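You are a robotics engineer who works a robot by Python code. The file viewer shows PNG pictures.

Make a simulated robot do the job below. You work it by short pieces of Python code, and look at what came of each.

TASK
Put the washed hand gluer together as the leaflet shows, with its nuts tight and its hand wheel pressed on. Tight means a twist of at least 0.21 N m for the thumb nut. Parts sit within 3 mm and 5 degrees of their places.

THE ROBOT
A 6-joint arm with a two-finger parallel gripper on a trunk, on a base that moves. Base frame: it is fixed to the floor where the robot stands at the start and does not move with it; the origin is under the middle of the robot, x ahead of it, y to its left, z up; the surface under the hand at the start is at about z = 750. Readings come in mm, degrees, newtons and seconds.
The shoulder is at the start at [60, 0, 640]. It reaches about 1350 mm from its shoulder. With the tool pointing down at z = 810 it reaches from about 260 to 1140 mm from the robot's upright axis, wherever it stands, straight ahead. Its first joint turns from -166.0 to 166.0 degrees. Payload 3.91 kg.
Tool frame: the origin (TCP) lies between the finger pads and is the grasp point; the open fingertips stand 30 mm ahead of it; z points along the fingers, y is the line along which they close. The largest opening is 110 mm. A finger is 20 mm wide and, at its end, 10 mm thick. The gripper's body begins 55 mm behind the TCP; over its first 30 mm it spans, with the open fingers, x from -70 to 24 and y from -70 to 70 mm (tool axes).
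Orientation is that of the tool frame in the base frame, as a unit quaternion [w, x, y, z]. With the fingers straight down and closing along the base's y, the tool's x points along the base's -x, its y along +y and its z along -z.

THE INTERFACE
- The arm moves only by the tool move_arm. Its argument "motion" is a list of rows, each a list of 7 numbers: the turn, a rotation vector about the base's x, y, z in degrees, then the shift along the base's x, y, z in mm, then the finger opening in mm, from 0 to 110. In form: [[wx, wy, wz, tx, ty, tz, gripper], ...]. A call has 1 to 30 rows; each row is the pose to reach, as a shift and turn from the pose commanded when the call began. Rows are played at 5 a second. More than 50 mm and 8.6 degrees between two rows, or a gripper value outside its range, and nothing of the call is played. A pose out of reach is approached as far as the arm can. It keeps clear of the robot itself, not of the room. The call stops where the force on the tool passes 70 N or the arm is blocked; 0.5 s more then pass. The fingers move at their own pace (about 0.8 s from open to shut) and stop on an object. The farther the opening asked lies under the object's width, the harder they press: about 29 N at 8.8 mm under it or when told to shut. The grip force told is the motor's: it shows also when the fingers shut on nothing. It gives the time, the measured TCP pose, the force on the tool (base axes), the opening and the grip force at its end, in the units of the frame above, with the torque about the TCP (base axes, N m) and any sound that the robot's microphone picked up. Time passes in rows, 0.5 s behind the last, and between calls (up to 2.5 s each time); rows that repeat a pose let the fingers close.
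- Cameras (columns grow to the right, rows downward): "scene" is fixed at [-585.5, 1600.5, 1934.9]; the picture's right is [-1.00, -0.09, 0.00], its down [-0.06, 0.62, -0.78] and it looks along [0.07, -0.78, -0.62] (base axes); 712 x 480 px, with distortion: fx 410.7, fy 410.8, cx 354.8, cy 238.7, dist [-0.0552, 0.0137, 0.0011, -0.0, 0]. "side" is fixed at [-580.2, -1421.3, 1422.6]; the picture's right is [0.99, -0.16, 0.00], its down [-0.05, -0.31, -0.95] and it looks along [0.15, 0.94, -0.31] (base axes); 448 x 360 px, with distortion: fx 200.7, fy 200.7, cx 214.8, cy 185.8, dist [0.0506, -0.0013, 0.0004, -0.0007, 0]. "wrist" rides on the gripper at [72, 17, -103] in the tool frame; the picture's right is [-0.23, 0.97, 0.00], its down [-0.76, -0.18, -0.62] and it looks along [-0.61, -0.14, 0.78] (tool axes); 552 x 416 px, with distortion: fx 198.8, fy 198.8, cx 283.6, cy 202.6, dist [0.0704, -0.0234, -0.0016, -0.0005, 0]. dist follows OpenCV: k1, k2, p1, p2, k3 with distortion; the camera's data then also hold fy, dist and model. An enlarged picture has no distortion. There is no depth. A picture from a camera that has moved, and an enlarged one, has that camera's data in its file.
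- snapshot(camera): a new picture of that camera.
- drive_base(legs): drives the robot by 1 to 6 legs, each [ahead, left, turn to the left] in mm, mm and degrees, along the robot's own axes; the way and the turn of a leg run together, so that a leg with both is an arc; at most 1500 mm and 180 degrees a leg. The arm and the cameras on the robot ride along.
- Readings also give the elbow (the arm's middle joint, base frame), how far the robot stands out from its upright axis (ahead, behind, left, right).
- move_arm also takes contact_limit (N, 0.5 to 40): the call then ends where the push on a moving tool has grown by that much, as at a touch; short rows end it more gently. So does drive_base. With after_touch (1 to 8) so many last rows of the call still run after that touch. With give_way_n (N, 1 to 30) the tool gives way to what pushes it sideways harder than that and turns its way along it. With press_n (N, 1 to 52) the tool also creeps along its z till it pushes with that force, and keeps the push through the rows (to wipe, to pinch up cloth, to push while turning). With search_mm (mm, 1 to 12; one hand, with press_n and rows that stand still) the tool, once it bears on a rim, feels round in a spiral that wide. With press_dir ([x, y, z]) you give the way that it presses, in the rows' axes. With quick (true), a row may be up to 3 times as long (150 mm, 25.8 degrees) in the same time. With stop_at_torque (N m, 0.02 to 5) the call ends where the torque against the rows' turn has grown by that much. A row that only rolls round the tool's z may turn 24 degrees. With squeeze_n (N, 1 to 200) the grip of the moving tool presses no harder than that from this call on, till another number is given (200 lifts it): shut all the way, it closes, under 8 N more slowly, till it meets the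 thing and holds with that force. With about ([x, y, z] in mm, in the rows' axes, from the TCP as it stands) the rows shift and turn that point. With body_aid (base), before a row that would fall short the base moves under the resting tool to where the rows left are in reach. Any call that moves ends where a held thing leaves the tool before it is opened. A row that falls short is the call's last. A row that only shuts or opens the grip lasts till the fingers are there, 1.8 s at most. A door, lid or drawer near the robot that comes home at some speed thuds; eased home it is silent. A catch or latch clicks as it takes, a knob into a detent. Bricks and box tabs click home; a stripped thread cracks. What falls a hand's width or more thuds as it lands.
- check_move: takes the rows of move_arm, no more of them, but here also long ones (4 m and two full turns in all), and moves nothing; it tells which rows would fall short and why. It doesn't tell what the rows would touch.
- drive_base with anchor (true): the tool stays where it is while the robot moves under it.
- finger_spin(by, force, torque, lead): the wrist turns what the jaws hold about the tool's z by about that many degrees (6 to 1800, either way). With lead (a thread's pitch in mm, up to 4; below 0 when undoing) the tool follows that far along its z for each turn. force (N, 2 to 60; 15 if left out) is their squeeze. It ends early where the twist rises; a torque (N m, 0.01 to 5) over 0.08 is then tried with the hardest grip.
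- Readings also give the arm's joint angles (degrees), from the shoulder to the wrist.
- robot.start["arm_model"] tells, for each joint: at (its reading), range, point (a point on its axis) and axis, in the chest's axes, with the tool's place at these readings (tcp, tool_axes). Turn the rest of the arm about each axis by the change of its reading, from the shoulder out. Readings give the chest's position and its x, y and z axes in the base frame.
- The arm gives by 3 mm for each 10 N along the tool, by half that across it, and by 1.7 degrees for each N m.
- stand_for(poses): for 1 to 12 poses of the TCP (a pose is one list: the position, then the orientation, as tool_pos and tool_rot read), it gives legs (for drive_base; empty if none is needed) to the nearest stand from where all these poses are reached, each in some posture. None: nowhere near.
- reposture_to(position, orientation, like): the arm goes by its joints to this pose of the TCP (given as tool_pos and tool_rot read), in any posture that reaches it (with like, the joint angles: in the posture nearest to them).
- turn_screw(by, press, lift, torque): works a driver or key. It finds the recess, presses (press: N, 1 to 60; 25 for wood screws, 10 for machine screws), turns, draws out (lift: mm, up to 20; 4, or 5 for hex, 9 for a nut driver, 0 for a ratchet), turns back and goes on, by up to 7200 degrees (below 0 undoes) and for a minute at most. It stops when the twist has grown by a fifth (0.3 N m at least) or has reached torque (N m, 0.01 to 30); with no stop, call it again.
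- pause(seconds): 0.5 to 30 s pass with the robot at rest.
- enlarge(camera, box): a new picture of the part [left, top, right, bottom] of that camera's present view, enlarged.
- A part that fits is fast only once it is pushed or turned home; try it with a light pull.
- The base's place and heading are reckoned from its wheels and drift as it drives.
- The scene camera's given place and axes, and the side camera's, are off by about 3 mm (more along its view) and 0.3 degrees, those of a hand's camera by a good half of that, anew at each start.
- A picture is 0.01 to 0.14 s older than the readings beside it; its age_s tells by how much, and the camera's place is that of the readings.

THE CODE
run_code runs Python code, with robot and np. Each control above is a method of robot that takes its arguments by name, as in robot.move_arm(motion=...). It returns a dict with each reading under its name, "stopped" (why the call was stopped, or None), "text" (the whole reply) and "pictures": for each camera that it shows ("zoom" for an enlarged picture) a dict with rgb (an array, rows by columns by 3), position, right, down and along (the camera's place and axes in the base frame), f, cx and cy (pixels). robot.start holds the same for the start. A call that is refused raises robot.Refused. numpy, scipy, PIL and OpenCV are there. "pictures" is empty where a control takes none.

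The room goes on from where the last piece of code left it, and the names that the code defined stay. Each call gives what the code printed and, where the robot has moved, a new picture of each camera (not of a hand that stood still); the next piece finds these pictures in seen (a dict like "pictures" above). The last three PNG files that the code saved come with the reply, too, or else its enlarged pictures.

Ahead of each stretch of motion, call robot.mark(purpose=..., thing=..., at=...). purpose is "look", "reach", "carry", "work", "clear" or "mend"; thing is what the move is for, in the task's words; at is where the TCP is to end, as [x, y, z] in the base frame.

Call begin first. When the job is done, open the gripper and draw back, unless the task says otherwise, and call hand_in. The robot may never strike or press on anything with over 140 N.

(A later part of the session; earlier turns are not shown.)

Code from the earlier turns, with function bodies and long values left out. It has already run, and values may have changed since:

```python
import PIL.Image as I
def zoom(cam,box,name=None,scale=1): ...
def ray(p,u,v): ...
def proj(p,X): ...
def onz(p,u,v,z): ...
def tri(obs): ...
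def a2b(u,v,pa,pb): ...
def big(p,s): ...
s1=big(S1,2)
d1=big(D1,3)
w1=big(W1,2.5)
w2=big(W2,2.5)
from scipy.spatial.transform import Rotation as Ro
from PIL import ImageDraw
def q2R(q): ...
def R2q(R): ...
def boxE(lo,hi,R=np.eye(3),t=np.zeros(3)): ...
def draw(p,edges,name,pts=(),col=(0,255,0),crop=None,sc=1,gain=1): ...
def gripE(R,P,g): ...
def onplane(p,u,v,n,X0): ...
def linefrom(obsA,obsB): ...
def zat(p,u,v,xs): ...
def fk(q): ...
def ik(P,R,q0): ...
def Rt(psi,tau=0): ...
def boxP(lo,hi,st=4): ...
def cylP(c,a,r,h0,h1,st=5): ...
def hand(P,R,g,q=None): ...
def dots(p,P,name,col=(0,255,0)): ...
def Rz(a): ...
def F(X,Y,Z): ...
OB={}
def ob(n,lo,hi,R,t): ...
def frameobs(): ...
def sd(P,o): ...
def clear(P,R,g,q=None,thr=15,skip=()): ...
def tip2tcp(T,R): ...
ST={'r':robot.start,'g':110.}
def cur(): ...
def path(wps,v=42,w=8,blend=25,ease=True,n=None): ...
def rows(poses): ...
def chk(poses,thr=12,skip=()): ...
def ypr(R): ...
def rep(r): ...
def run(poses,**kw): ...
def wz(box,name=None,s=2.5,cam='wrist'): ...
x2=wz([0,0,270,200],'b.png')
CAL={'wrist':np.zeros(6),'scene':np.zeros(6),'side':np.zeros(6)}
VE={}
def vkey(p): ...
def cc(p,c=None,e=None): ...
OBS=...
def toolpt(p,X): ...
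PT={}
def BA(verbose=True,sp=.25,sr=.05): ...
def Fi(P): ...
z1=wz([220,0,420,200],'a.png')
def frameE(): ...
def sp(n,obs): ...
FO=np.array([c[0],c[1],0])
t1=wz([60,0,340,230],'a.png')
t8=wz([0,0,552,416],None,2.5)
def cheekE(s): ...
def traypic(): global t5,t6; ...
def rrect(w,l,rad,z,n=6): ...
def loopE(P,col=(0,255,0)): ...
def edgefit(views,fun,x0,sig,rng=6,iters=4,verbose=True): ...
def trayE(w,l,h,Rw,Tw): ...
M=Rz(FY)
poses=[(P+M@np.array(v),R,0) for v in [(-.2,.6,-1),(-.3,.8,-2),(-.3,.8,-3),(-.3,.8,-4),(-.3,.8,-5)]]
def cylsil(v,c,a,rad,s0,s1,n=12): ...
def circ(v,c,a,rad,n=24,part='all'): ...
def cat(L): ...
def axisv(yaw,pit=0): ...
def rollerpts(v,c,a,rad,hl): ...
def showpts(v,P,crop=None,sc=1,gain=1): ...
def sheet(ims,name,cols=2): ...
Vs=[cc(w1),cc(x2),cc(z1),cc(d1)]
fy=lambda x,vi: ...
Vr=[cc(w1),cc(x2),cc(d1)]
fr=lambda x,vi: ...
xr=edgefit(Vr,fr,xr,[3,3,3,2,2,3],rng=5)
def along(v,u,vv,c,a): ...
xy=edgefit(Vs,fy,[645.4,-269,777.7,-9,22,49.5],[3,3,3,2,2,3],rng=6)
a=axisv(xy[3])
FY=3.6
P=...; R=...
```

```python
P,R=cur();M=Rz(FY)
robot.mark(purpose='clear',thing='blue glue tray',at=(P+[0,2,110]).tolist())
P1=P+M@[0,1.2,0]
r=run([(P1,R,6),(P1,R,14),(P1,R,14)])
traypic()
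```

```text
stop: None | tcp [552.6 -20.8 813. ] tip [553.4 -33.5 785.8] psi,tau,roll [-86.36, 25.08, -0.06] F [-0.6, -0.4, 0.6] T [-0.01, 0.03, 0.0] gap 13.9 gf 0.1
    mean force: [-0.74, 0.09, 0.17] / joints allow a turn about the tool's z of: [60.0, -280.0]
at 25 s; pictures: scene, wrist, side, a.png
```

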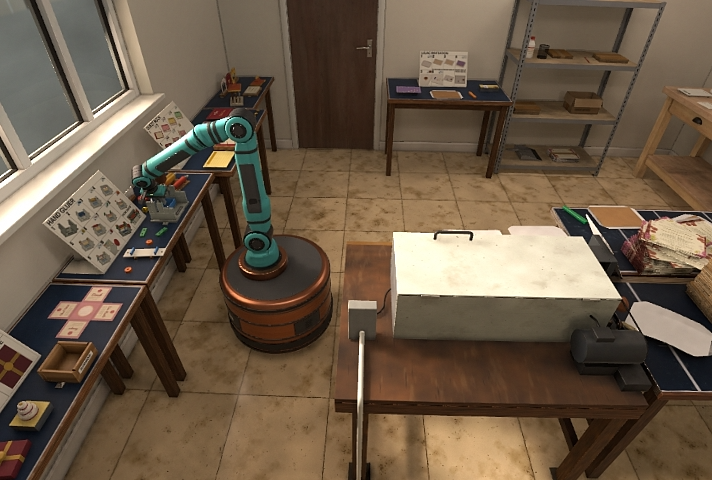

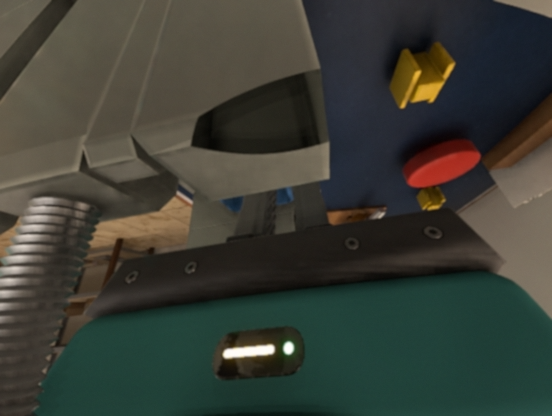

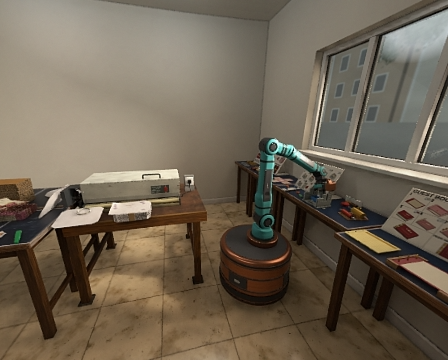

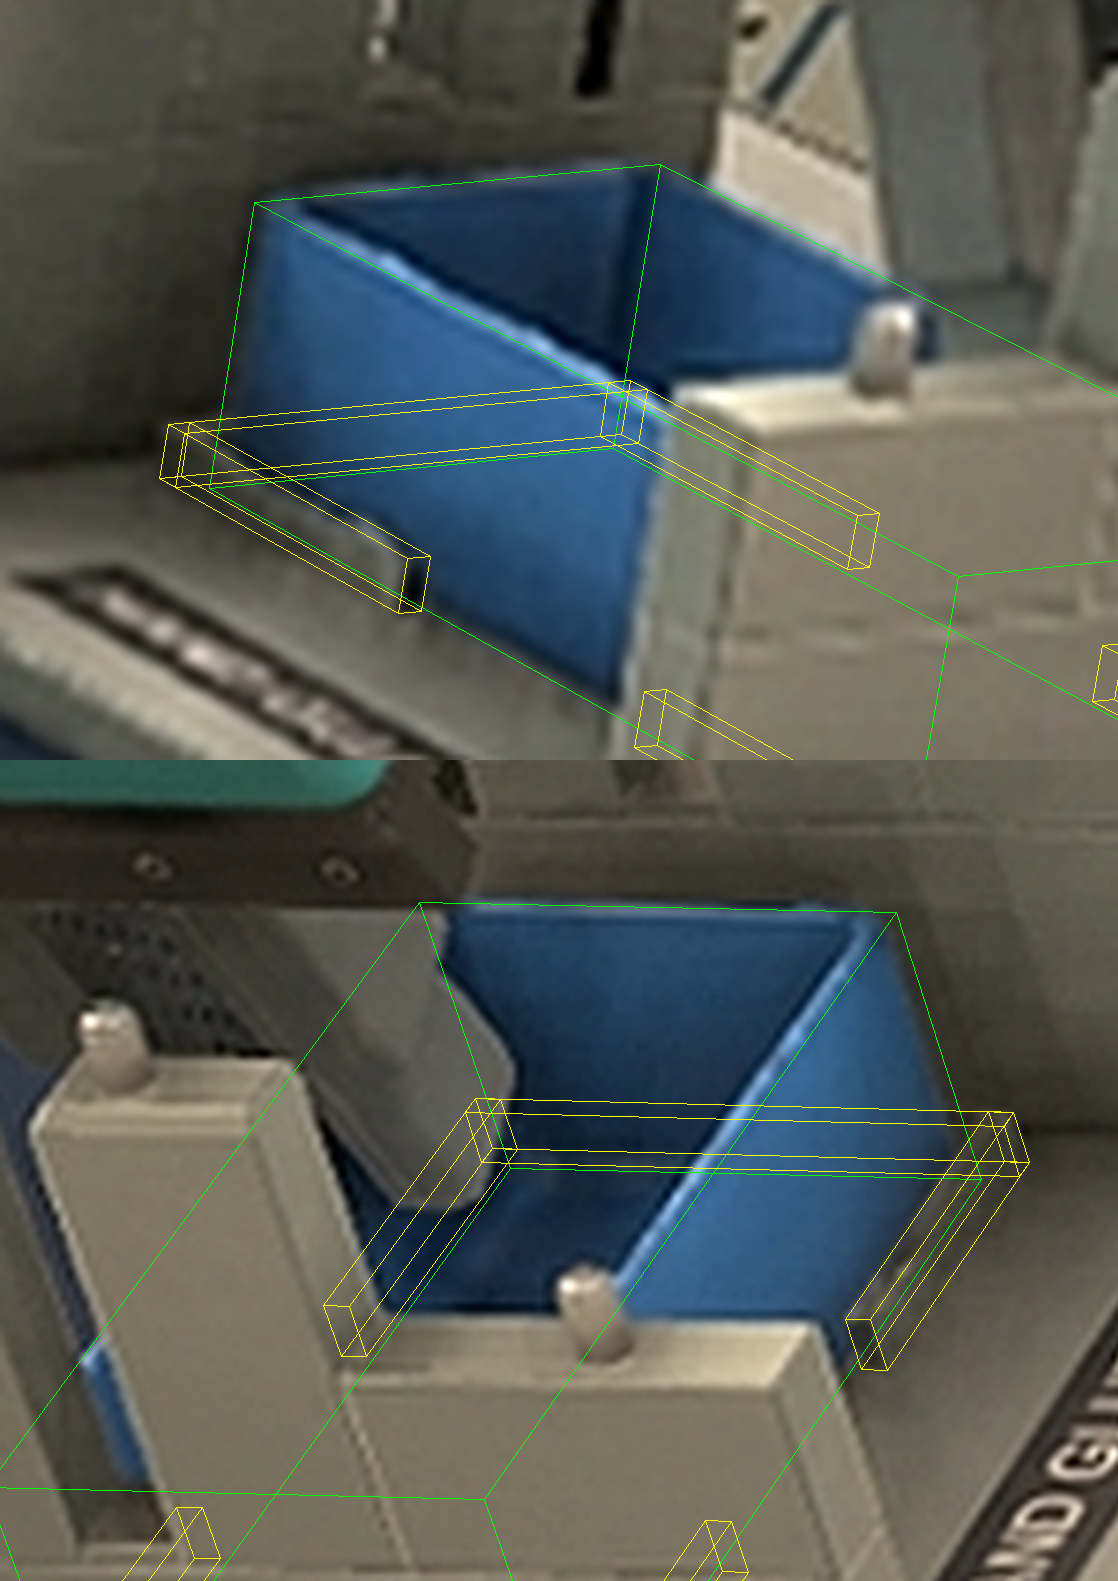

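```python
P,R=cur()
Ry_=Rt(-98.9,15);Ty=xy[:3]+[0,0,-4.5];Py=tip2tcp(Ty,Ry_)
ps=path([(P+[0,4,25],R,14),(P+[5,4,125],R,24),(Py+[-30,70,150],Ry_,56),(Py+[0,0,85],Ry_,60),(Py+[0,0,45],Ry_,60)],v=38,blend=15);chk(ps,12)
robot.mark(purpose='reach',thing='yellow glue roller',at=Py.tolist())
r=run(ps)
u1=wz([130,0,400,200],'a.png')
v=cc(u1);showpts(v,rollerpts(v,xy[:3],axisv(xy[3]),xy[4],xy[5])[0]).save('a.png')
```

```text
rows 14 q end [ 19.4   6.4   0.  107.4 -16.4  64.3  86.5] near {'fing/tray': (0.8, 0)}
stop: None | tcp [ 647.  -262.7  846.6] tip [ 645.7 -270.3  817.6] psi,tau,roll [-98.93, 14.84, -0.15] F [0.0, 0.7, -0.4] T [-0.02, 0.02, -0.01] gap 59.7 gf 0.1
    joints allow a turn about the tool's z of: [80.0, -250.0]
at 29 s; pictures: scene, wrist, side, a.png
```

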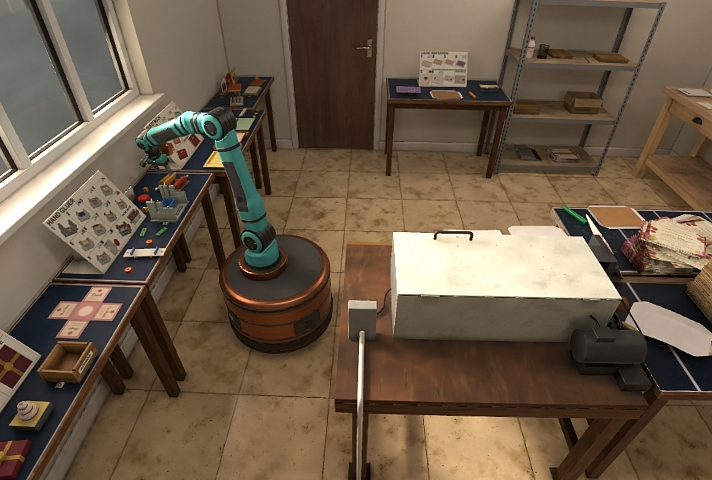

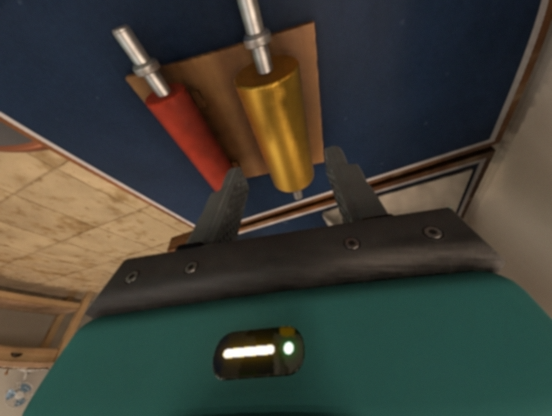

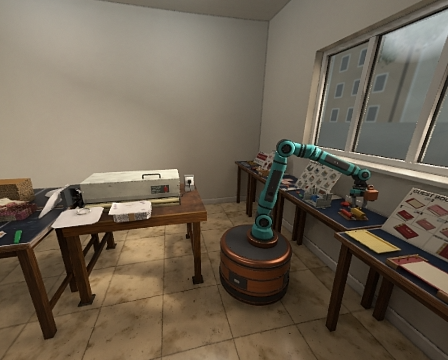

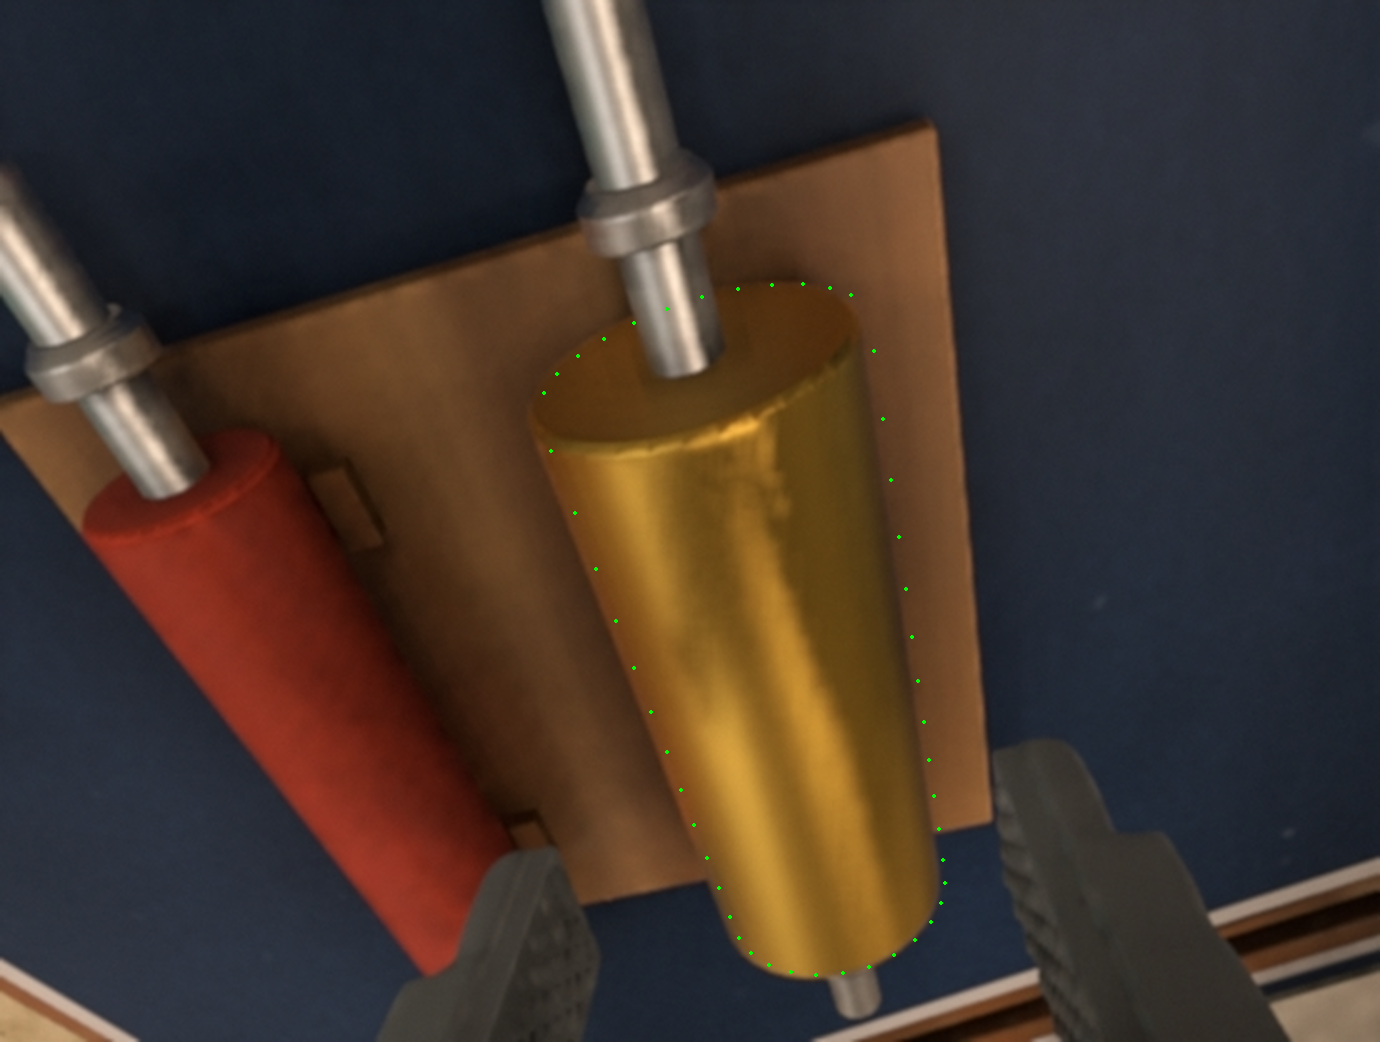

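```python
ps=path([(Py+[-.4,0,0],Ry_,58)],v=20);chk(ps,6,skip=('yel',))
r=run(ps+[(ps[-1][0],Ry_,46),(ps[-1][0],Ry_,30),(ps[-1][0],Ry_,30)])
u2=wz([130,0,400,220],'a.png')
v=cc(u2);showpts(v,rollerpts(v,xy[:3],axisv(xy[3]),xy[4],xy[5])[0]).save('a.png')
```

```text
rows 4 q end [ 19.4   8.    0.  110.5 -17.1  59.8  88. ] near {}
stop: None | tcp [ 644.4 -261.4  802.2] tip [ 643.3 -269.1  773.2] psi,tau,roll [-98.97, 14.98, 0.2] F [0.6, -0.8, 2.0] T [0.0, -0.03, 0.03] gap 43.7 gf 28.9
    mean force: [1.17, -0.54, 0.78] / joints allow a turn about the tool's z of: [80.0, -260.0]
at 31 s; pictures: scene, wrist, side, a.png
```

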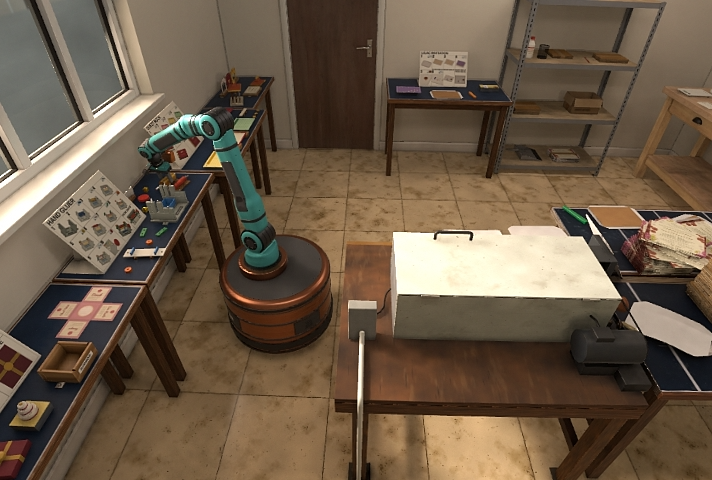

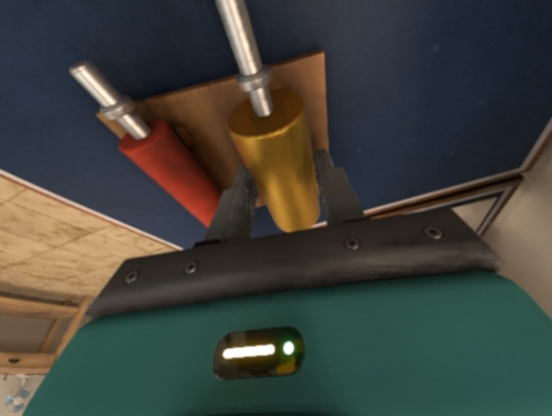

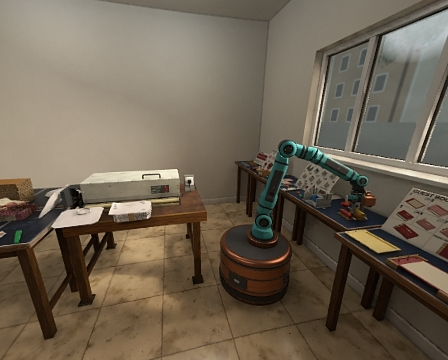

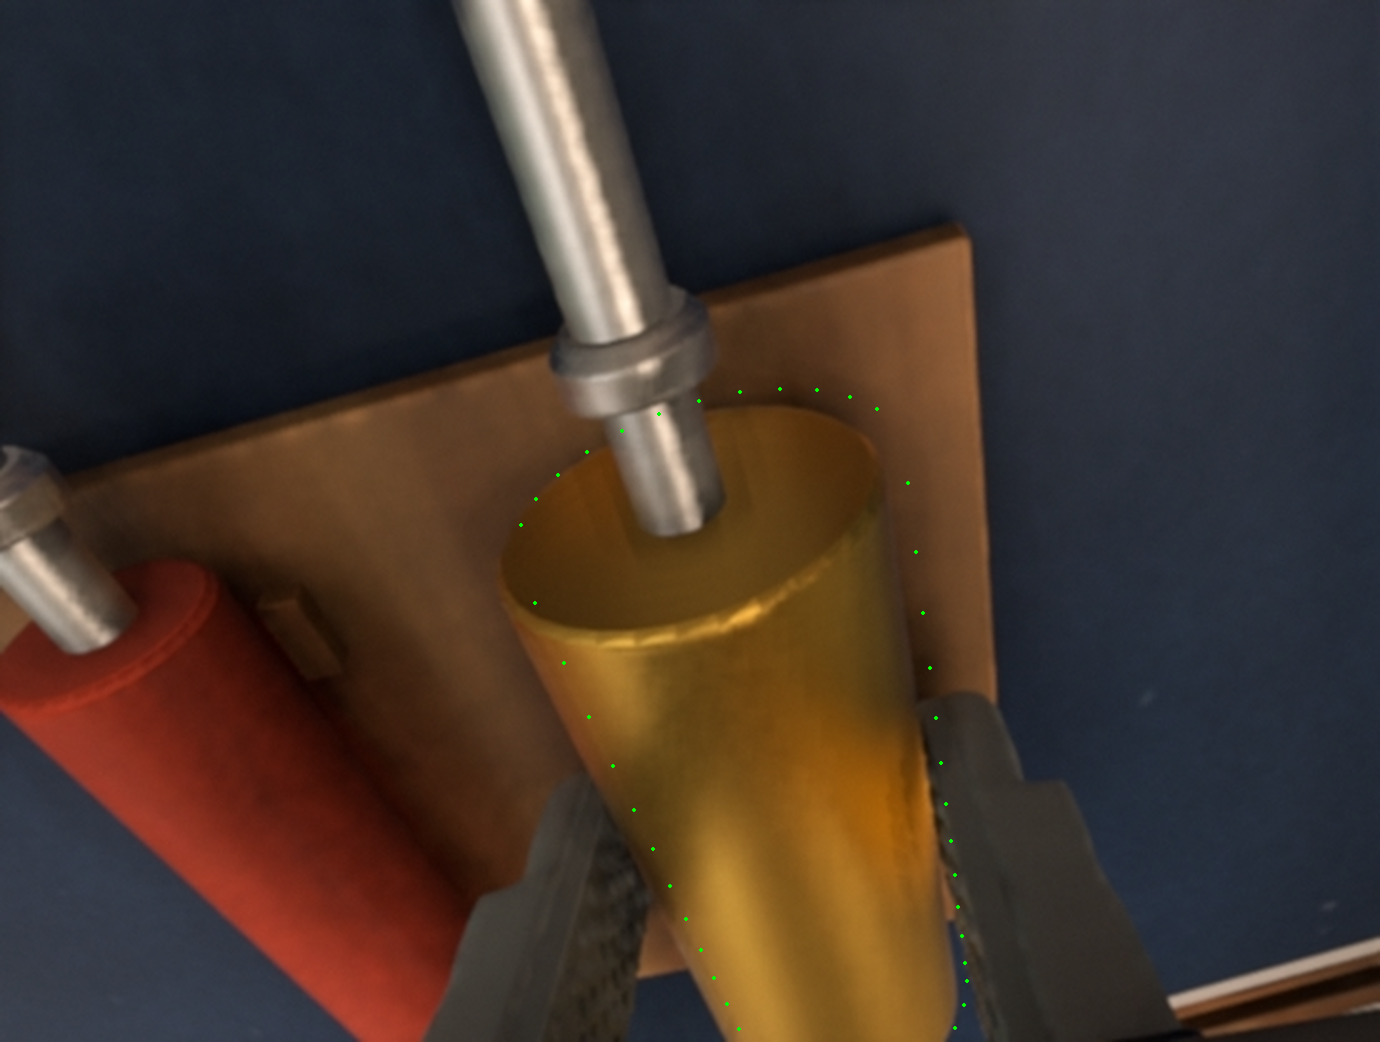

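```python
print('board corner err',onz(cc(u2),968,238,PT['B2'][2])-PT['B2'],onz(cc(u1),936,129,PT['B2'][2])-PT['B2'],onz(cc(u2),1147,697,750)-PT['sp2'],onz(cc(u1),1099,601,750)-PT['sp2'])
def toolview(p):
    v=cc(p,CAL['wrist'],None);T,R=p['tool'];q=dict(v);q['position']=R.T@(v['position']-T)
    for k in('right','down','along'): q[k]=R.T@v[k]
    return q
def inhand_roller(p,rad,hl,c0,a0,rs=4.9,s1=100):
    v=toolview(p)
    def ax(x): return Ro.from_euler('zy',[x[3],x[4]],degrees=True).as_matrix()@a0
    def f(x,vi):
        c=x[:3];a=ax(x)
        return cat([cylsil(v,c,a,rad,15,hl-3,8),circ(v,c+(hl-.3)*a,a,rad,part='back'),circ(v,c+(hl-.6)*a,a,rad-.3,part='front'),cylsil(v,c,a,rs,72,s1,8),cylsil(v,c,a,rs,53,60,3),circ(v,c-(hl-.3)*a,a,rad,part='front')])
    x=np.r_[c0,0,0]
    x=edgefit([v],f,x,[2,2,2,1,1],rng=20,verbose=False);x=edgefit([v],f,x,[2,2,2,1,1],rng=6)
    showpts(v,f(x,0)[0]).save('a.png');return x[:3],ax(x)
P,R=cur();c0=R.T@(xy[:3]-P);c0[1]=0;a0=R.T@axisv(xy[3])
cY,aY=inhand_roller(u2,22,49.7,c0,a0);print(c0,cY,a0.round(3).tolist(),aY.round(3).tolist())
Rq=Rt(FY+90,15);Pq=F(0,0,880)-Rq@cY
ps=path([(P+[0,0,50],R,30),(P+[-25,30,125],Rt(-70,15),30),(np.array([560,-130,950]),Rt(10,15),30),(Pq+[0,-15,35],Rt(FY+82,15),30),(Pq,Rq,30)],v=40,w=8.2,blend=15);chk(ps,12,skip=('yel',))
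def held(ps,pts,skip=()):
    w={}
    for i,(p,r_,g) in enumerate(ps):
        Q=pts@r_.T+p
        for n,o in OB.items():
            if n in skip: continue
            d=sd(Q,o).min()
            if d<25 and (n not in w or d<w[n][0]): w[n]=(round(float(d),1),i)
    print('held near',w)
held(ps,np.vstack([cylP(cY,aY,22,-50,50),cylP(cY,aY,5,-87,105)]),('yel',))
print(robot.check_move(motion=rows(ps))['text'])
```

```text
board corner err [-2.2 -1.2  0. ] [-0.8  0.3  0. ] [ 0.7 -2.2  0. ] [-1.1  0.5  0. ]
[-1.96, -0.32, 23.74, -0.2, -0.53] sd [0.1, 0.1, 0.35, 0.1, 0.21] rms px 1.86 n 63
[-0.7  0.  25.8] [-2.  -0.3 23.7] [0.966, -0.001, -0.258] [0.968, -0.004, -0.249]
rows 27 q end [   8.3  -10.2    0.   118.9   15.2   75.  -106.3] near {}
held near {'studR': (6.7, 26), 'pinR': (9.9, 26), 'studL': (7.3, 26), 'cheekL': (12.7, 26), 'pinL': (10.3, 26), 'cheekR': (11.2, 26)}
would fall short: row 25, 26, 27 (row 25: joint 6 at its end (1 is at the shoulder); short by 4.0 mm and 99.0 degrees; another posture of the arm reaches the last pose; with body_aid the robot looks for a place from which the rows are in reach)
at 31 s; pictures: scene, wrist, side, a.png
```

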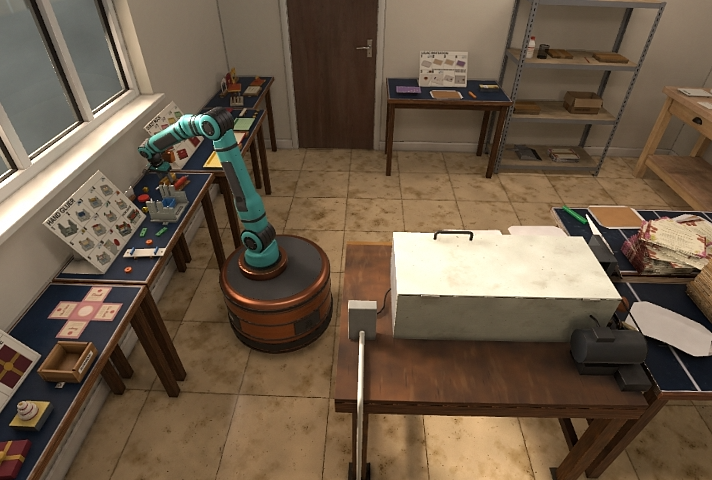

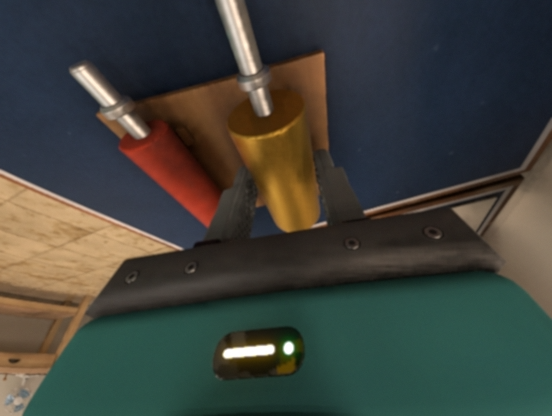

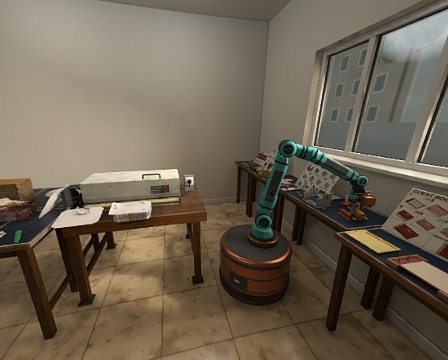

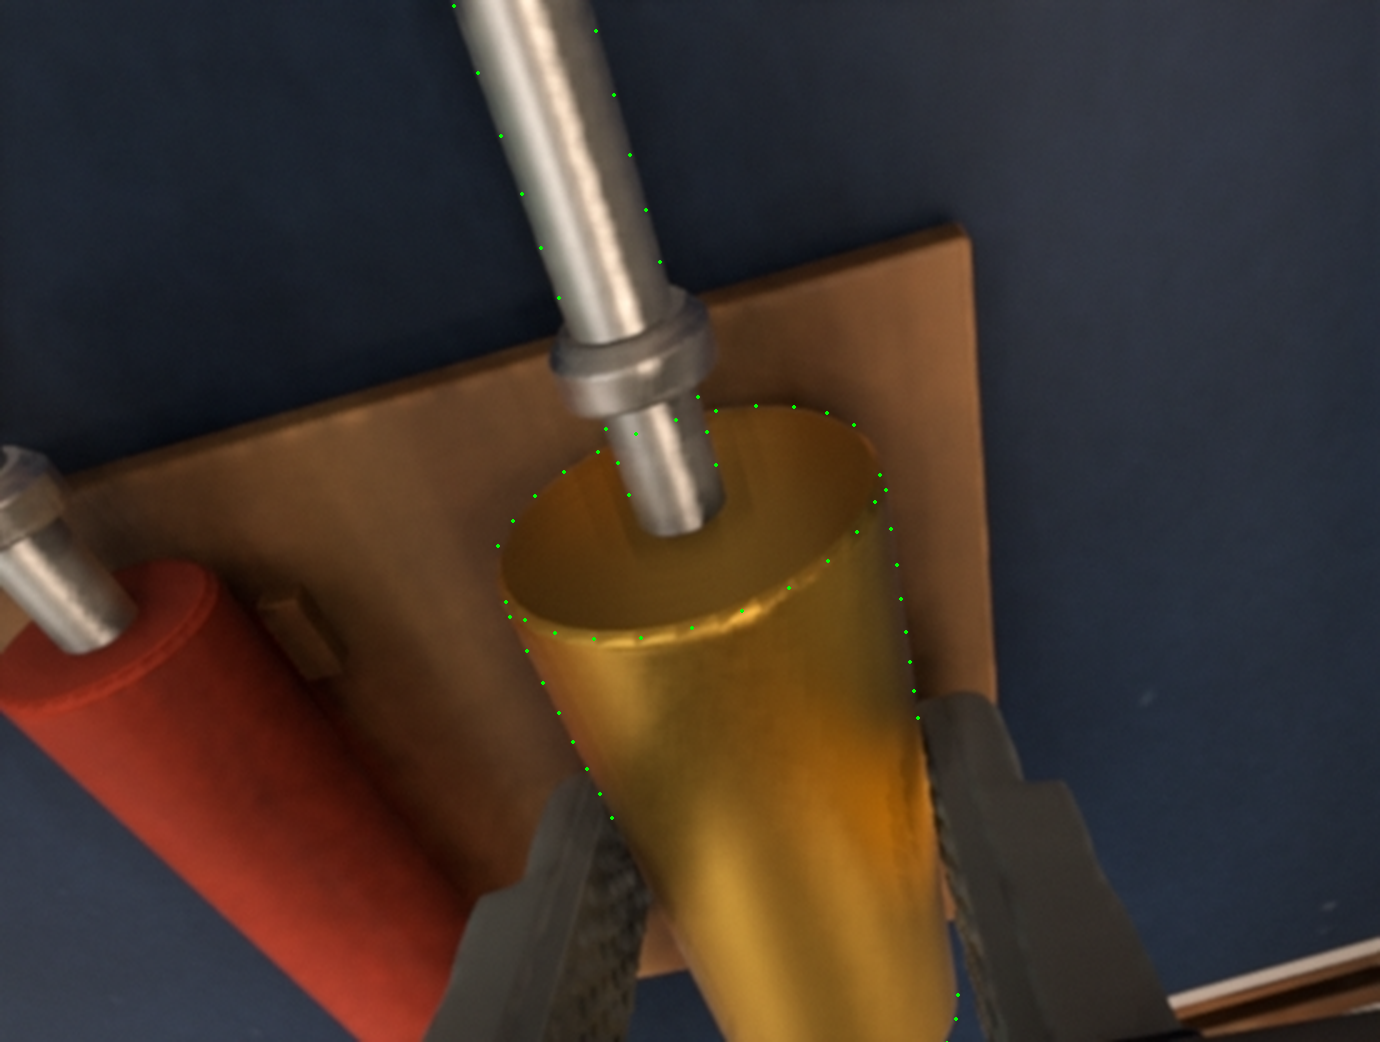

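```python
ST['cmd']=cur();LOG=[]
def base(): return ST['cmd']
def rows(poses):
    P,R=base();out=[];prev=np.zeros(3)
    for p,r_,g in poses:
        w=np.degrees(Ro.from_matrix(r_@R.T).as_rotvec());n=np.linalg.norm(w)
        if n>1:
            w2_=w*(1-360/n)
            if np.linalg.norm(w2_-prev)<np.linalg.norm(w-prev): w=w2_
        prev=w;out.append([*w.round(3).tolist(),*(p-P).round(2).tolist(),round(g,1)])
    return out
def run(poses,settle=0,**kw):
    r=robot.move_arm(motion=rows(poses),**kw);ST['g']=poses[-1][2]
    free=r['stopped'] is None and not any(k in kw for k in('press_n','give_way_n','search_mm'))
    rep(r);P1=cur()[0]
    if settle:
        r2=robot.pause(seconds=settle);ST['r']=r2;P2,R2=cur()
        print('   settled',P2,'moved',P2-P1,'ypr',np.round(ypr(R2),2).tolist(),[l for l in r2['text'].split('\n') if 'mean' in l or 'sound' in l],'T',r2['ft_torque'])
    ST['cmd']=(poses[-1][0].copy(),poses[-1][1].copy()) if free else cur()
    if free: print('   meas-cmd',cur()[0]-ST['cmd'][0],np.degrees(Ro.from_matrix(cur()[1]@ST['cmd'][1].T).as_rotvec()).round(2).tolist())
    LOG.append((ST['cmd'],cur(),ST['r']['joint angles'],free));return r
_path=path
def path(wps,**kw):
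    global cur
    c=cur;cur=base
    try: return _path(wps,**kw)
    finally: cur=c
Pq=F(0,0,885)-Rq@cY
ps=path([(P+[0,0,50],R,30),(P+[-25,30,125],Rt(-70,15),30),(np.array([560,-130,955]),Rt(10,15),30),(Pq+[0,-12,35],Rt(FY+84,15),30),(Pq,Rq,30)],v=40,w=8.2,blend=15);chk(ps,12,skip=('yel',))
held(ps,np.vstack([cylP(cY,aY,22,-50,50),cylP(cY,aY,5,-87,105)]),('yel',))
c_=robot.check_move(motion=rows(ps))['text'];print(c_)
if c_.startswith('every'):
    robot.mark(purpose='carry',thing='yellow glue roller',at=(F(0,0,809)-Rq@cY).tolist())
    r=run(ps,settle=.6);OB.pop('yel')
    v1=wz([130,0,400,220],'a.png');v2=wz([0,0,552,416],'b.png')
```

```text
rows 27 q end [   8.3  -10.4    0.   118.5   15.2   75.5 -106.2] near {}
held near {'studR': (6.7, 26), 'studL': (7.5, 26), 'cheekR': (16.2, 26), 'pinR': (13.3, 26), 'cheekL': (17.7, 26), 'pinL': (13.9, 26)}
every row is in reach
stop: None | tcp [526.4 -12.6 907.1] tip [525.9  -4.8 878.1] psi,tau,roll [93.36, 15.13, 0.04] F [0.2, -0.4, -5.1] T [-0.05, 0.03, 0.0] gap 43.7 gf 29.0
    joints allow a turn about the tool's z of: [270.0, -60.0]
   settled [526.3 -12.6 907.2] moved [-0.1  0.   0.1] ypr [93.27, 15.03, -0.02] ['mean force: [0.11, 0.01, -4.47]'] T [-0.03, 0.0, -0.01]
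   meas-cmd [ 2.   2.2 -0.2] [0.03, -0.02, -0.33]
at 37 s; pictures: scene, wrist, side, a.png, b.png
```

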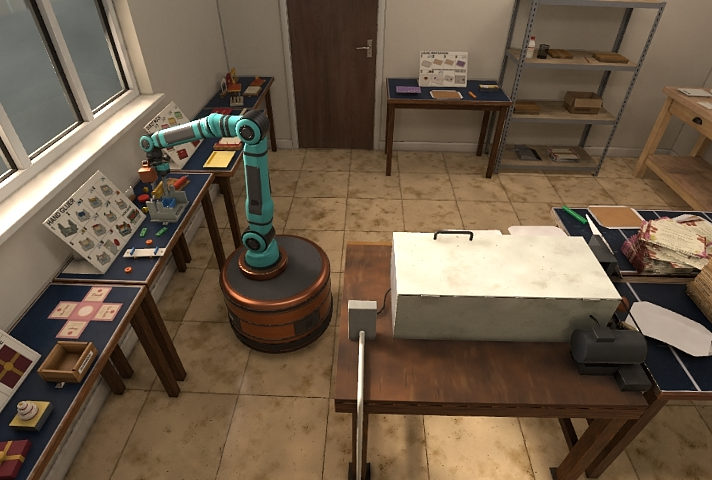

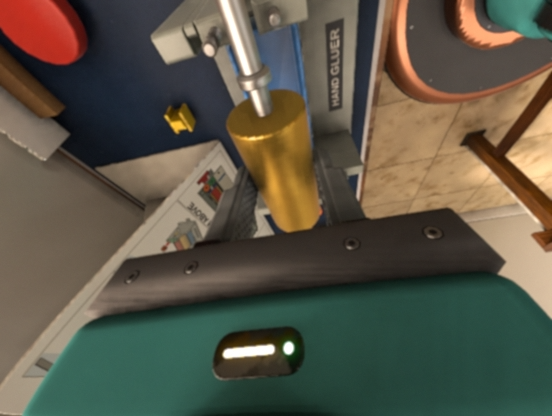

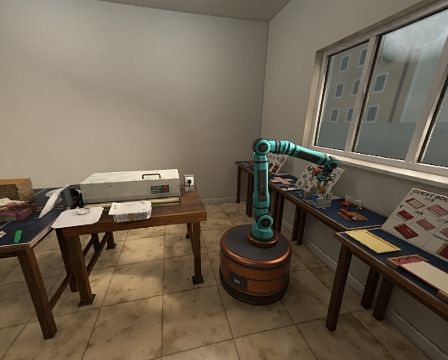

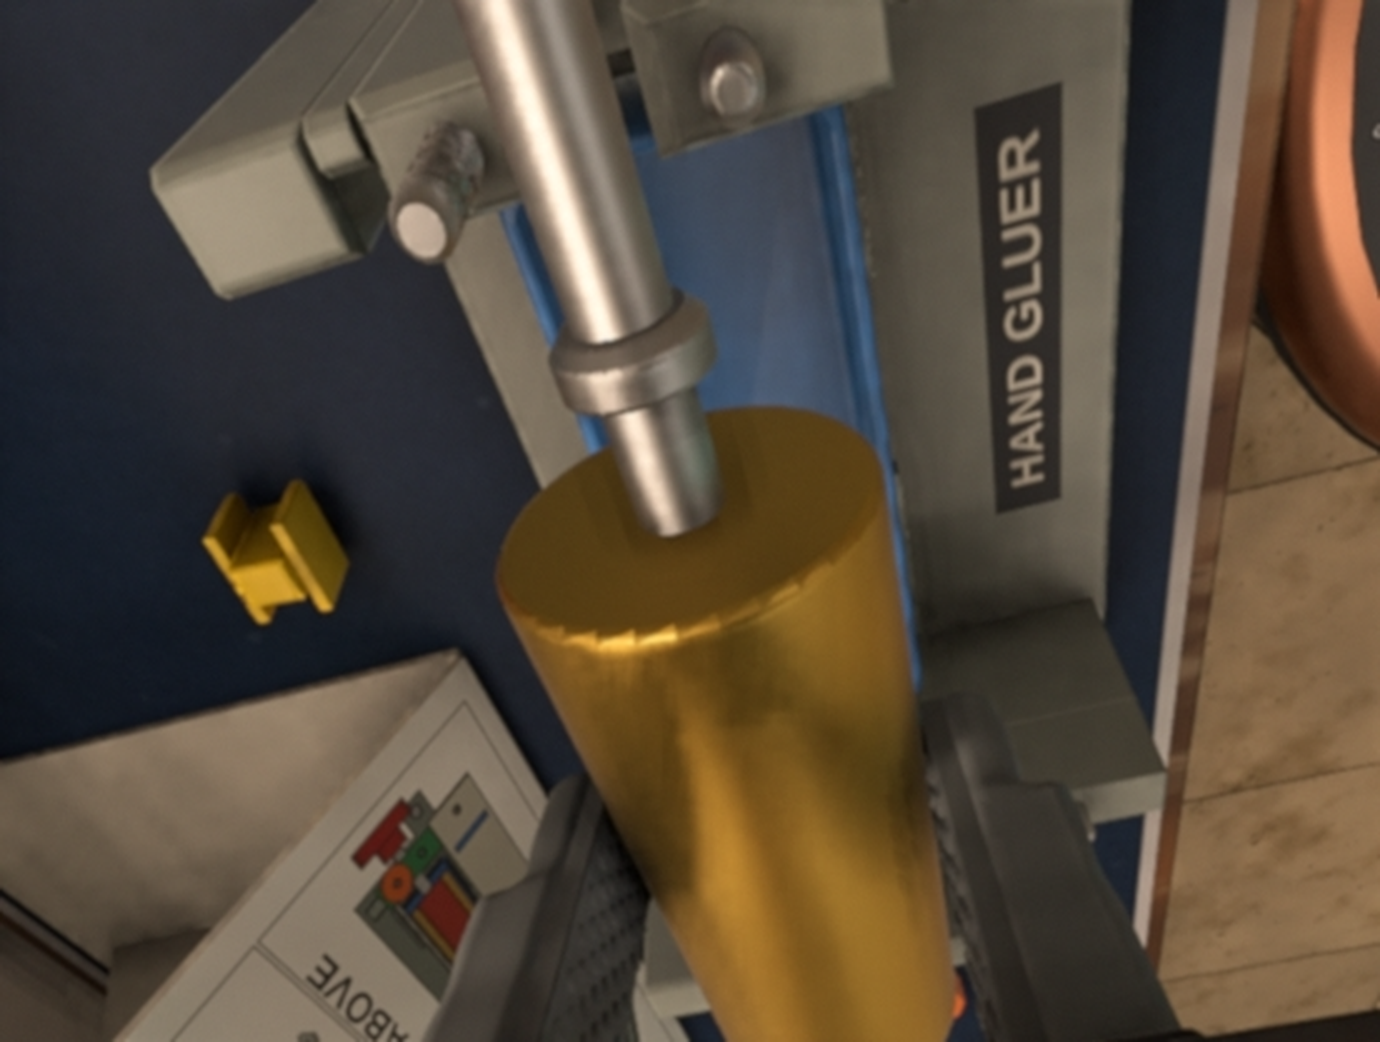

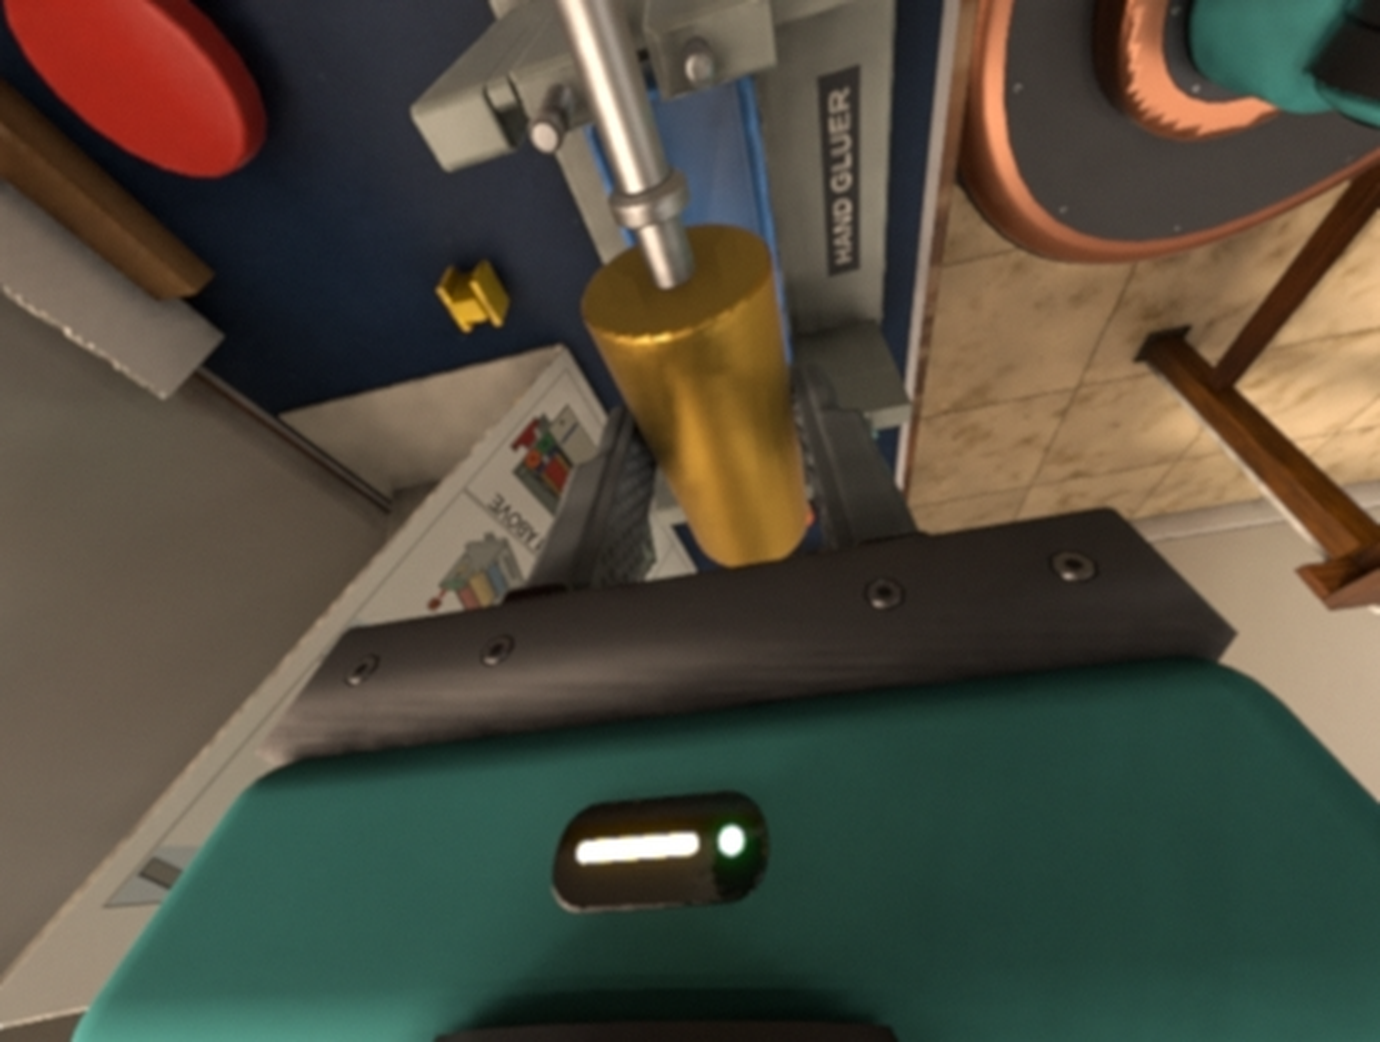

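```python
OBS['Rstud'].append((v1,422,229));OBS['Rpin'].append((v1,733,88));OBS['sp9'].append((v1,484,403,3))
OBS['lab1']=[(s1,857,532),(v1,974,109),(d1,351,352,4)];OBS['lab2']=[(s1,890,533),(v1,1061,83)];OBS['lab3']=[(s1,825,646),(v1,1060,498)];OBS['lab4']=[(s1,793,644),(v1,997,513)]
OBS['lab1'].pop()
OBS['blade top +y'].append((v2,165,398,2))
OBS['leafBR']=[(v1,457,650,3),(w2,888,407,3)]
# cheek-top corners seen close up
OBS['RcBin']=[(v1,229,298,3),(z1,612,747,3)]
OBS['LcBin']=[(t1,1223,592,8),(t8,832,431,5)]
OBS.pop('LcBin')
OBS['sp2']+=[(u1,1099,601,3),(u2,1147,697,3)];OBS['sp1']+=[(u1,1288,833,3),(u2,1329,906,3)]
OBS['B2'].append((u1,936,129,3));OBS['B3'].append((u1,992,821,3))
BA(sp=.6,sr=.12)
for k,e in VE.items(): print(k,np.round(e,2).tolist())
```

```text
cost 42.5 table 749.95 {'wrist': [-0.96, -0.43, 2.0, 0.18, 0.07, -0.01], 'scene': [-0.82, 2.7, -0.56, 0.06, -0.01, -0.16], 'side': [0.99, -1.05, -0.45, 0.08, -0.02, 0.11]} sig wrist [0.22, 0.82, 0.73, 0.11, 0.1, 0.07]
Lstud [534.9  69.8 882.8] [0.8 1.  1.1] [[0.2, 0.3], [0.3, -0.4]]
Lpin [504.9  69.8 870.6] [0.9 1.2 1.2] [[1.5, 2.0], [2.1, -2.8]]
Lfeed [463.9  65.6 837.5] [0.9 1.1 1.1] [[-0.2, -0.3], [-0.3, 0.4]]
Rstud [544.5 -82.5 882.4] [0.4 0.4 1. ] [[0.2, -0.7], [-0.7, 0.8], [-0.4, 0.6], [0.2, 0.2]]
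Rpin [515.7 -84.4 869.7] [0.4 0.4 1. ] [[1.4, -0.1], [1.0, 0.1], [-0.1, 0.2]]
Rfeed [472.5 -86.4 836.8] [0.8 1.  1. ] [[0.2, 0.2], [0.2, -0.2]]
tabcorner [ 444.  -414.6  749.9] [0.9 1.2 1. ] [[-0.2, -2.3], [-0.4, -0.8]]
blade top -y [ 786.8 -150.1  801.7] [0.7 0.6 1.1] [[-0.2, -1.0], [-0.3, 1.4], [-0.2, -1.2], [2.4, 0.8]]
blade top +y [783.8   2.1 799.2] [1.1 0.7 1.4] [[-2.9, 0.5], [-0.2, 1.0], [-0.5, -0.4]]
wheel top [694.4 -92.7 775.8] [0.6 0.6 1.1] [[0.1, 0.3], [-0.8, -0.2], [-0.3, 0.4]]
yel long end [ 662.2 -165.2  777.9] [0.5 0.7 1. ] [[0.2, 2.9], [0.9, -0.3], [1.4, 0.2], [0.6, -0.2], [-1.0, 2.0]]
yel short end [ 631.9 -353.9  778.2] [0.6 0.8 1.1] [[-0.1, -1.6], [0.1, 0.5], [0.7, -0.6]]
red -y end [ 558.1 -342.   771.3] [0.6 0.8 1.1] [[1.5, -3.3], [0.4, 0.3], [1.8, -0.5]]
B1 [ 534.6 -311.2  754.9] [0.6 0.8 1.1] [[-1.3, 1.2], [-1.0, 0.2], [-1.2, 0.6]]
B2 [ 690.2 -215.7  754.9] [0.5 0.5 1.2] [[0.4, -0.2], [-0.1, -0.2], [1.0, 0.1], [-2.0, 0.2], [0.9, 0.5]]
B3 [ 671.6 -333.7  754.3] [0.6 0.8 1.1] [[0.4, -1.6], [0.8, 0.1], [-0.8, 0.4], [1.8, -0.7], [-0.3, -1.7]]
B4 [ 553.8 -193.6  754.1] [0.6 0.7 1.2] [[-0.2, 0.4], [-0.6, 0.0]]
sp1 [ 734.3 -370.5  750. ] [0.6 1.  1. ] [[-1.2, 1.9], [-0.6, 0.2], [0.1, 0.1], [0.4, -0.7], [-0.9, -2.7]]
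sp2 [ 701.5 -294.3  749.9] [0.5 0.7 1. ] [[0.6, 0.7], [-0.1, -0.2], [-0.4, 0.5], [1.6, 1.3], [-1.3, -1.1]]
leafTR [ 764.1   53.5 1014.8] [1.  1.2 1.1] [[-0.0, -0.1], [-0.0, 0.1]]
guestTL [ 795.9 -431.2 1014.8] [1.2 1.3 1.1] [[0.4, 1.0], [0.3, -0.7]]
sp3 [ 745.4 -240.1  750. ] [0.6 0.6 1. ] [[0.6, 0.0], [0.3, 0.1], [-0.9, 0.4]]
ribBR [559.6 -67.1 765.9] [0.6 0.8 1.5] [[0.5, -1.8], [2.0, -0.4], [3.5, -0.2]]
baseBR [579.8 -92.3 759.4] [0.9 1.  1.7] [[0.3, -0.5], [0.6, 0.0]]
cheekBRtopout [575.3 -85.6 861.6] [0.5 0.7 1.2] [[1.3, 1.3], [-0.2, 1.6], [-1.7, 1.3]]
cheekBLtopout [564.8  75.2 864. ] [0.6 0.8 1.4] [[0.3, 0.3], [1.0, -0.1]]
sp4 [ 774.7 -169.3  750. ] [0.7 0.7 1. ] [[-0.1, 0.9], [0.4, -0.3], [-1.3, -0.5]]
sp5 [ 766.9 -197.4  750. ] [0.7 0.7 1. ] [[-0.3, 0.4], [0.1, -0.8], [-0.5, -0.1]]
sp6 [ 777.2 -195.3  750. ] [0.7 0.7 1. ] [[-0.7, -0.1], [0.8, -0.1], [-0.5, -0.7]]
sp7 [ 643.  -128.3  750. ] [0.5 0.5 1. ] [[0.0, -1.2], [-0.5, 1.4], [0.3, -0.4]]
sp8 [652.4 -80.7 750. ] [0.5 0.5 1. ] [[-0.8, -0.8], [-0.3, 0.2], [0.5, -0.0], [0.4, -0.6]]
sp9 [582.2 -15.8 749.9] [0.5 0.5 1. ] [[0.8, -1.2], [1.5, 1.0], [0.3, 0.5]]
ribBRend [556.6 -25.9 767.5] [0.6 0.7 1.8] [[-0.8, -3.4], [1.6, -0.2]]
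lab1 [473.5 -50.9 759.2] [0.6 0.6 1.2] [[-1.1, 0.4], [0.4, -0.2]]
lab2 [458.2 -51.9 759.7] [0.7 0.6 1.2] [[2.6, -0.9], [-0.8, 0.4]]
lab3 [452.5  27.5 758.6] [0.7 0.8 1.2] [[-2.5, 0.5], [1.1, -0.7]]
lab4 [467.5  28.1 758.9] [0.8 0.8 1.2] [[-7.8, 0.6], [2.1, -1.3]]
leafBR [614.1  45.2 749.1] [1.  1.4 3. ] [[4.8, 1.0], [-1.5, 3.1]]
RcBin [574.2 -74.9 860.7] [0.6 0.5 1.1] [[-2.8, 0.7], [-8.0, -1.4]]
tool None None [[-4.7, 0.7], [2.9, 1.0], [-5.4, 1.1], [2.6, 2.2]]
sym None None [[-47.4, -61.4, 47.4, -61.5], [-26.1, -61.3, 25.9, -61.4], [-56.0, -53.5, 56.3, -53.4]]
(np.float64(561.6), np.float64(-49.6), np.float64(1192.3)) [0.41, -0.54, 0.01, -0.1, -0.07, -0.04]
(np.float64(750.2), np.float64(-175.0), np.float64(926.5)) [-0.64, 0.01, 0.26, -0.01, 0.05, -0.02]
(np.float64(564.2), np.float64(91.4), np.float64(1010.6)) [0.31, 0.21, -0.22, 0.05, -0.09, 0.01]
(np.float64(789.7), np.float64(-182.3), np.float64(864.1)) [-0.22, -0.03, 0.14, -0.01, 0.01, -0.01]
(np.float64(514.5), np.float64(-110.3), np.float64(988.8)) [-0.65, 0.11, 0.36, -0.04, 0.11, 0.13]
(np.float64(676.3), np.float64(-168.2), np.float64(884.2)) [-0.25, 0.51, -0.79, 0.06, 0.05, 0.02]
(np.float64(676.8), np.float64(-169.9), np.float64(928.2)) [0.67, -0.24, 0.05, -0.0, -0.04, -0.0]
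at 37 s; pictures: none, as the robot has not moved
```

```python
OBS.pop('lab4');OBS.pop('RcBin');BA(False,sp=.5,sr=.09)
FY=3.4;FO=(PT['Lstud']+PT['Rstud'])/2-Rz(FY)@[14.5,0,0];FO[2]=0;frameobs();print(FO)
def truepose(p=None):
    P,R=cur()
    if p is not None and vkey(p) in VE:
        e=VE[vkey(p)];return P+e[:3],Ro.from_rotvec(np.radians(e[3:])).as_matrix()@R
    return P,R
def rebase(P,R): ST['cmd']=(np.array(P),R)
cY,aY=inhand_roller(v1,22,49.7,cY,aY)
Pt,Rt_=truepose(v1);print('roller at',Fi(Pt+Rt_@cY),'axis',(Rz(-FY)@Rt_@aY).round(4).tolist())
def alignR(R,a,target):
    v=R@a;w=np.cross(v,target);return Ro.from_rotvec(w/np.linalg.norm(w)*np.arcsin(np.linalg.norm(w))).as_matrix()@R
Rq=alignR(Rt_,aY,Rz(FY)@[0,-1,0]);print(ypr(Rq))
rebase(Pt,Rt_)
ps=path([(F(0,0,878)-Rq@cY,Rq,30),(F(0,0,852)-Rq@cY,Rq,30)],v=4.5,ease=False,blend=2)
r=run(ps,contact_limit=6)
v3=wz([130,0,400,220],'a.png');P,R=cur();print(Fi(P+R@cY))
```

```text
cost 34.9 table 750.15 {'wrist': [-0.89, -0.66, 2.12, 0.13, 0.05, -0.01], 'scene': [-0.26, 2.71, -0.19, 0.08, -0.02, -0.2], 'side': [0.99, -1.31, -0.24, 0.06, -0.02, 0.1]} sig wrist [0.21, 0.79, 0.69, 0.1, 0.09, 0.06]
[525.1  -7.3   0. ]
[-1.93, -0.19, 25.13, 0.54, -0.34] sd [0.1, 0.09, 0.35, 0.09, 0.19] rms px 1.92 n 62
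roller at [  0.5   3.2 883.5] axis [-0.0064, -0.9998, -0.0161]
[93.7 14.1  0.1]
stop: None | tcp [525.6 -16.1 877.9] tip [525.   -8.8 848.8] psi,tau,roll [93.71, 14.07, 0.28] F [0.7, -0.2, -4.4] T [-0.04, -0.01, -0.04] gap 43.7 gf 29.3
    joints allow a turn about the tool's z of: [280.0, -60.0]
   meas-cmd [ 0.2 -0.8  2. ] [-0.05, 0.22, 0.03]
[  0.   -0.8 854. ]
at 39 s; pictures: scene, wrist, side, a.png
```

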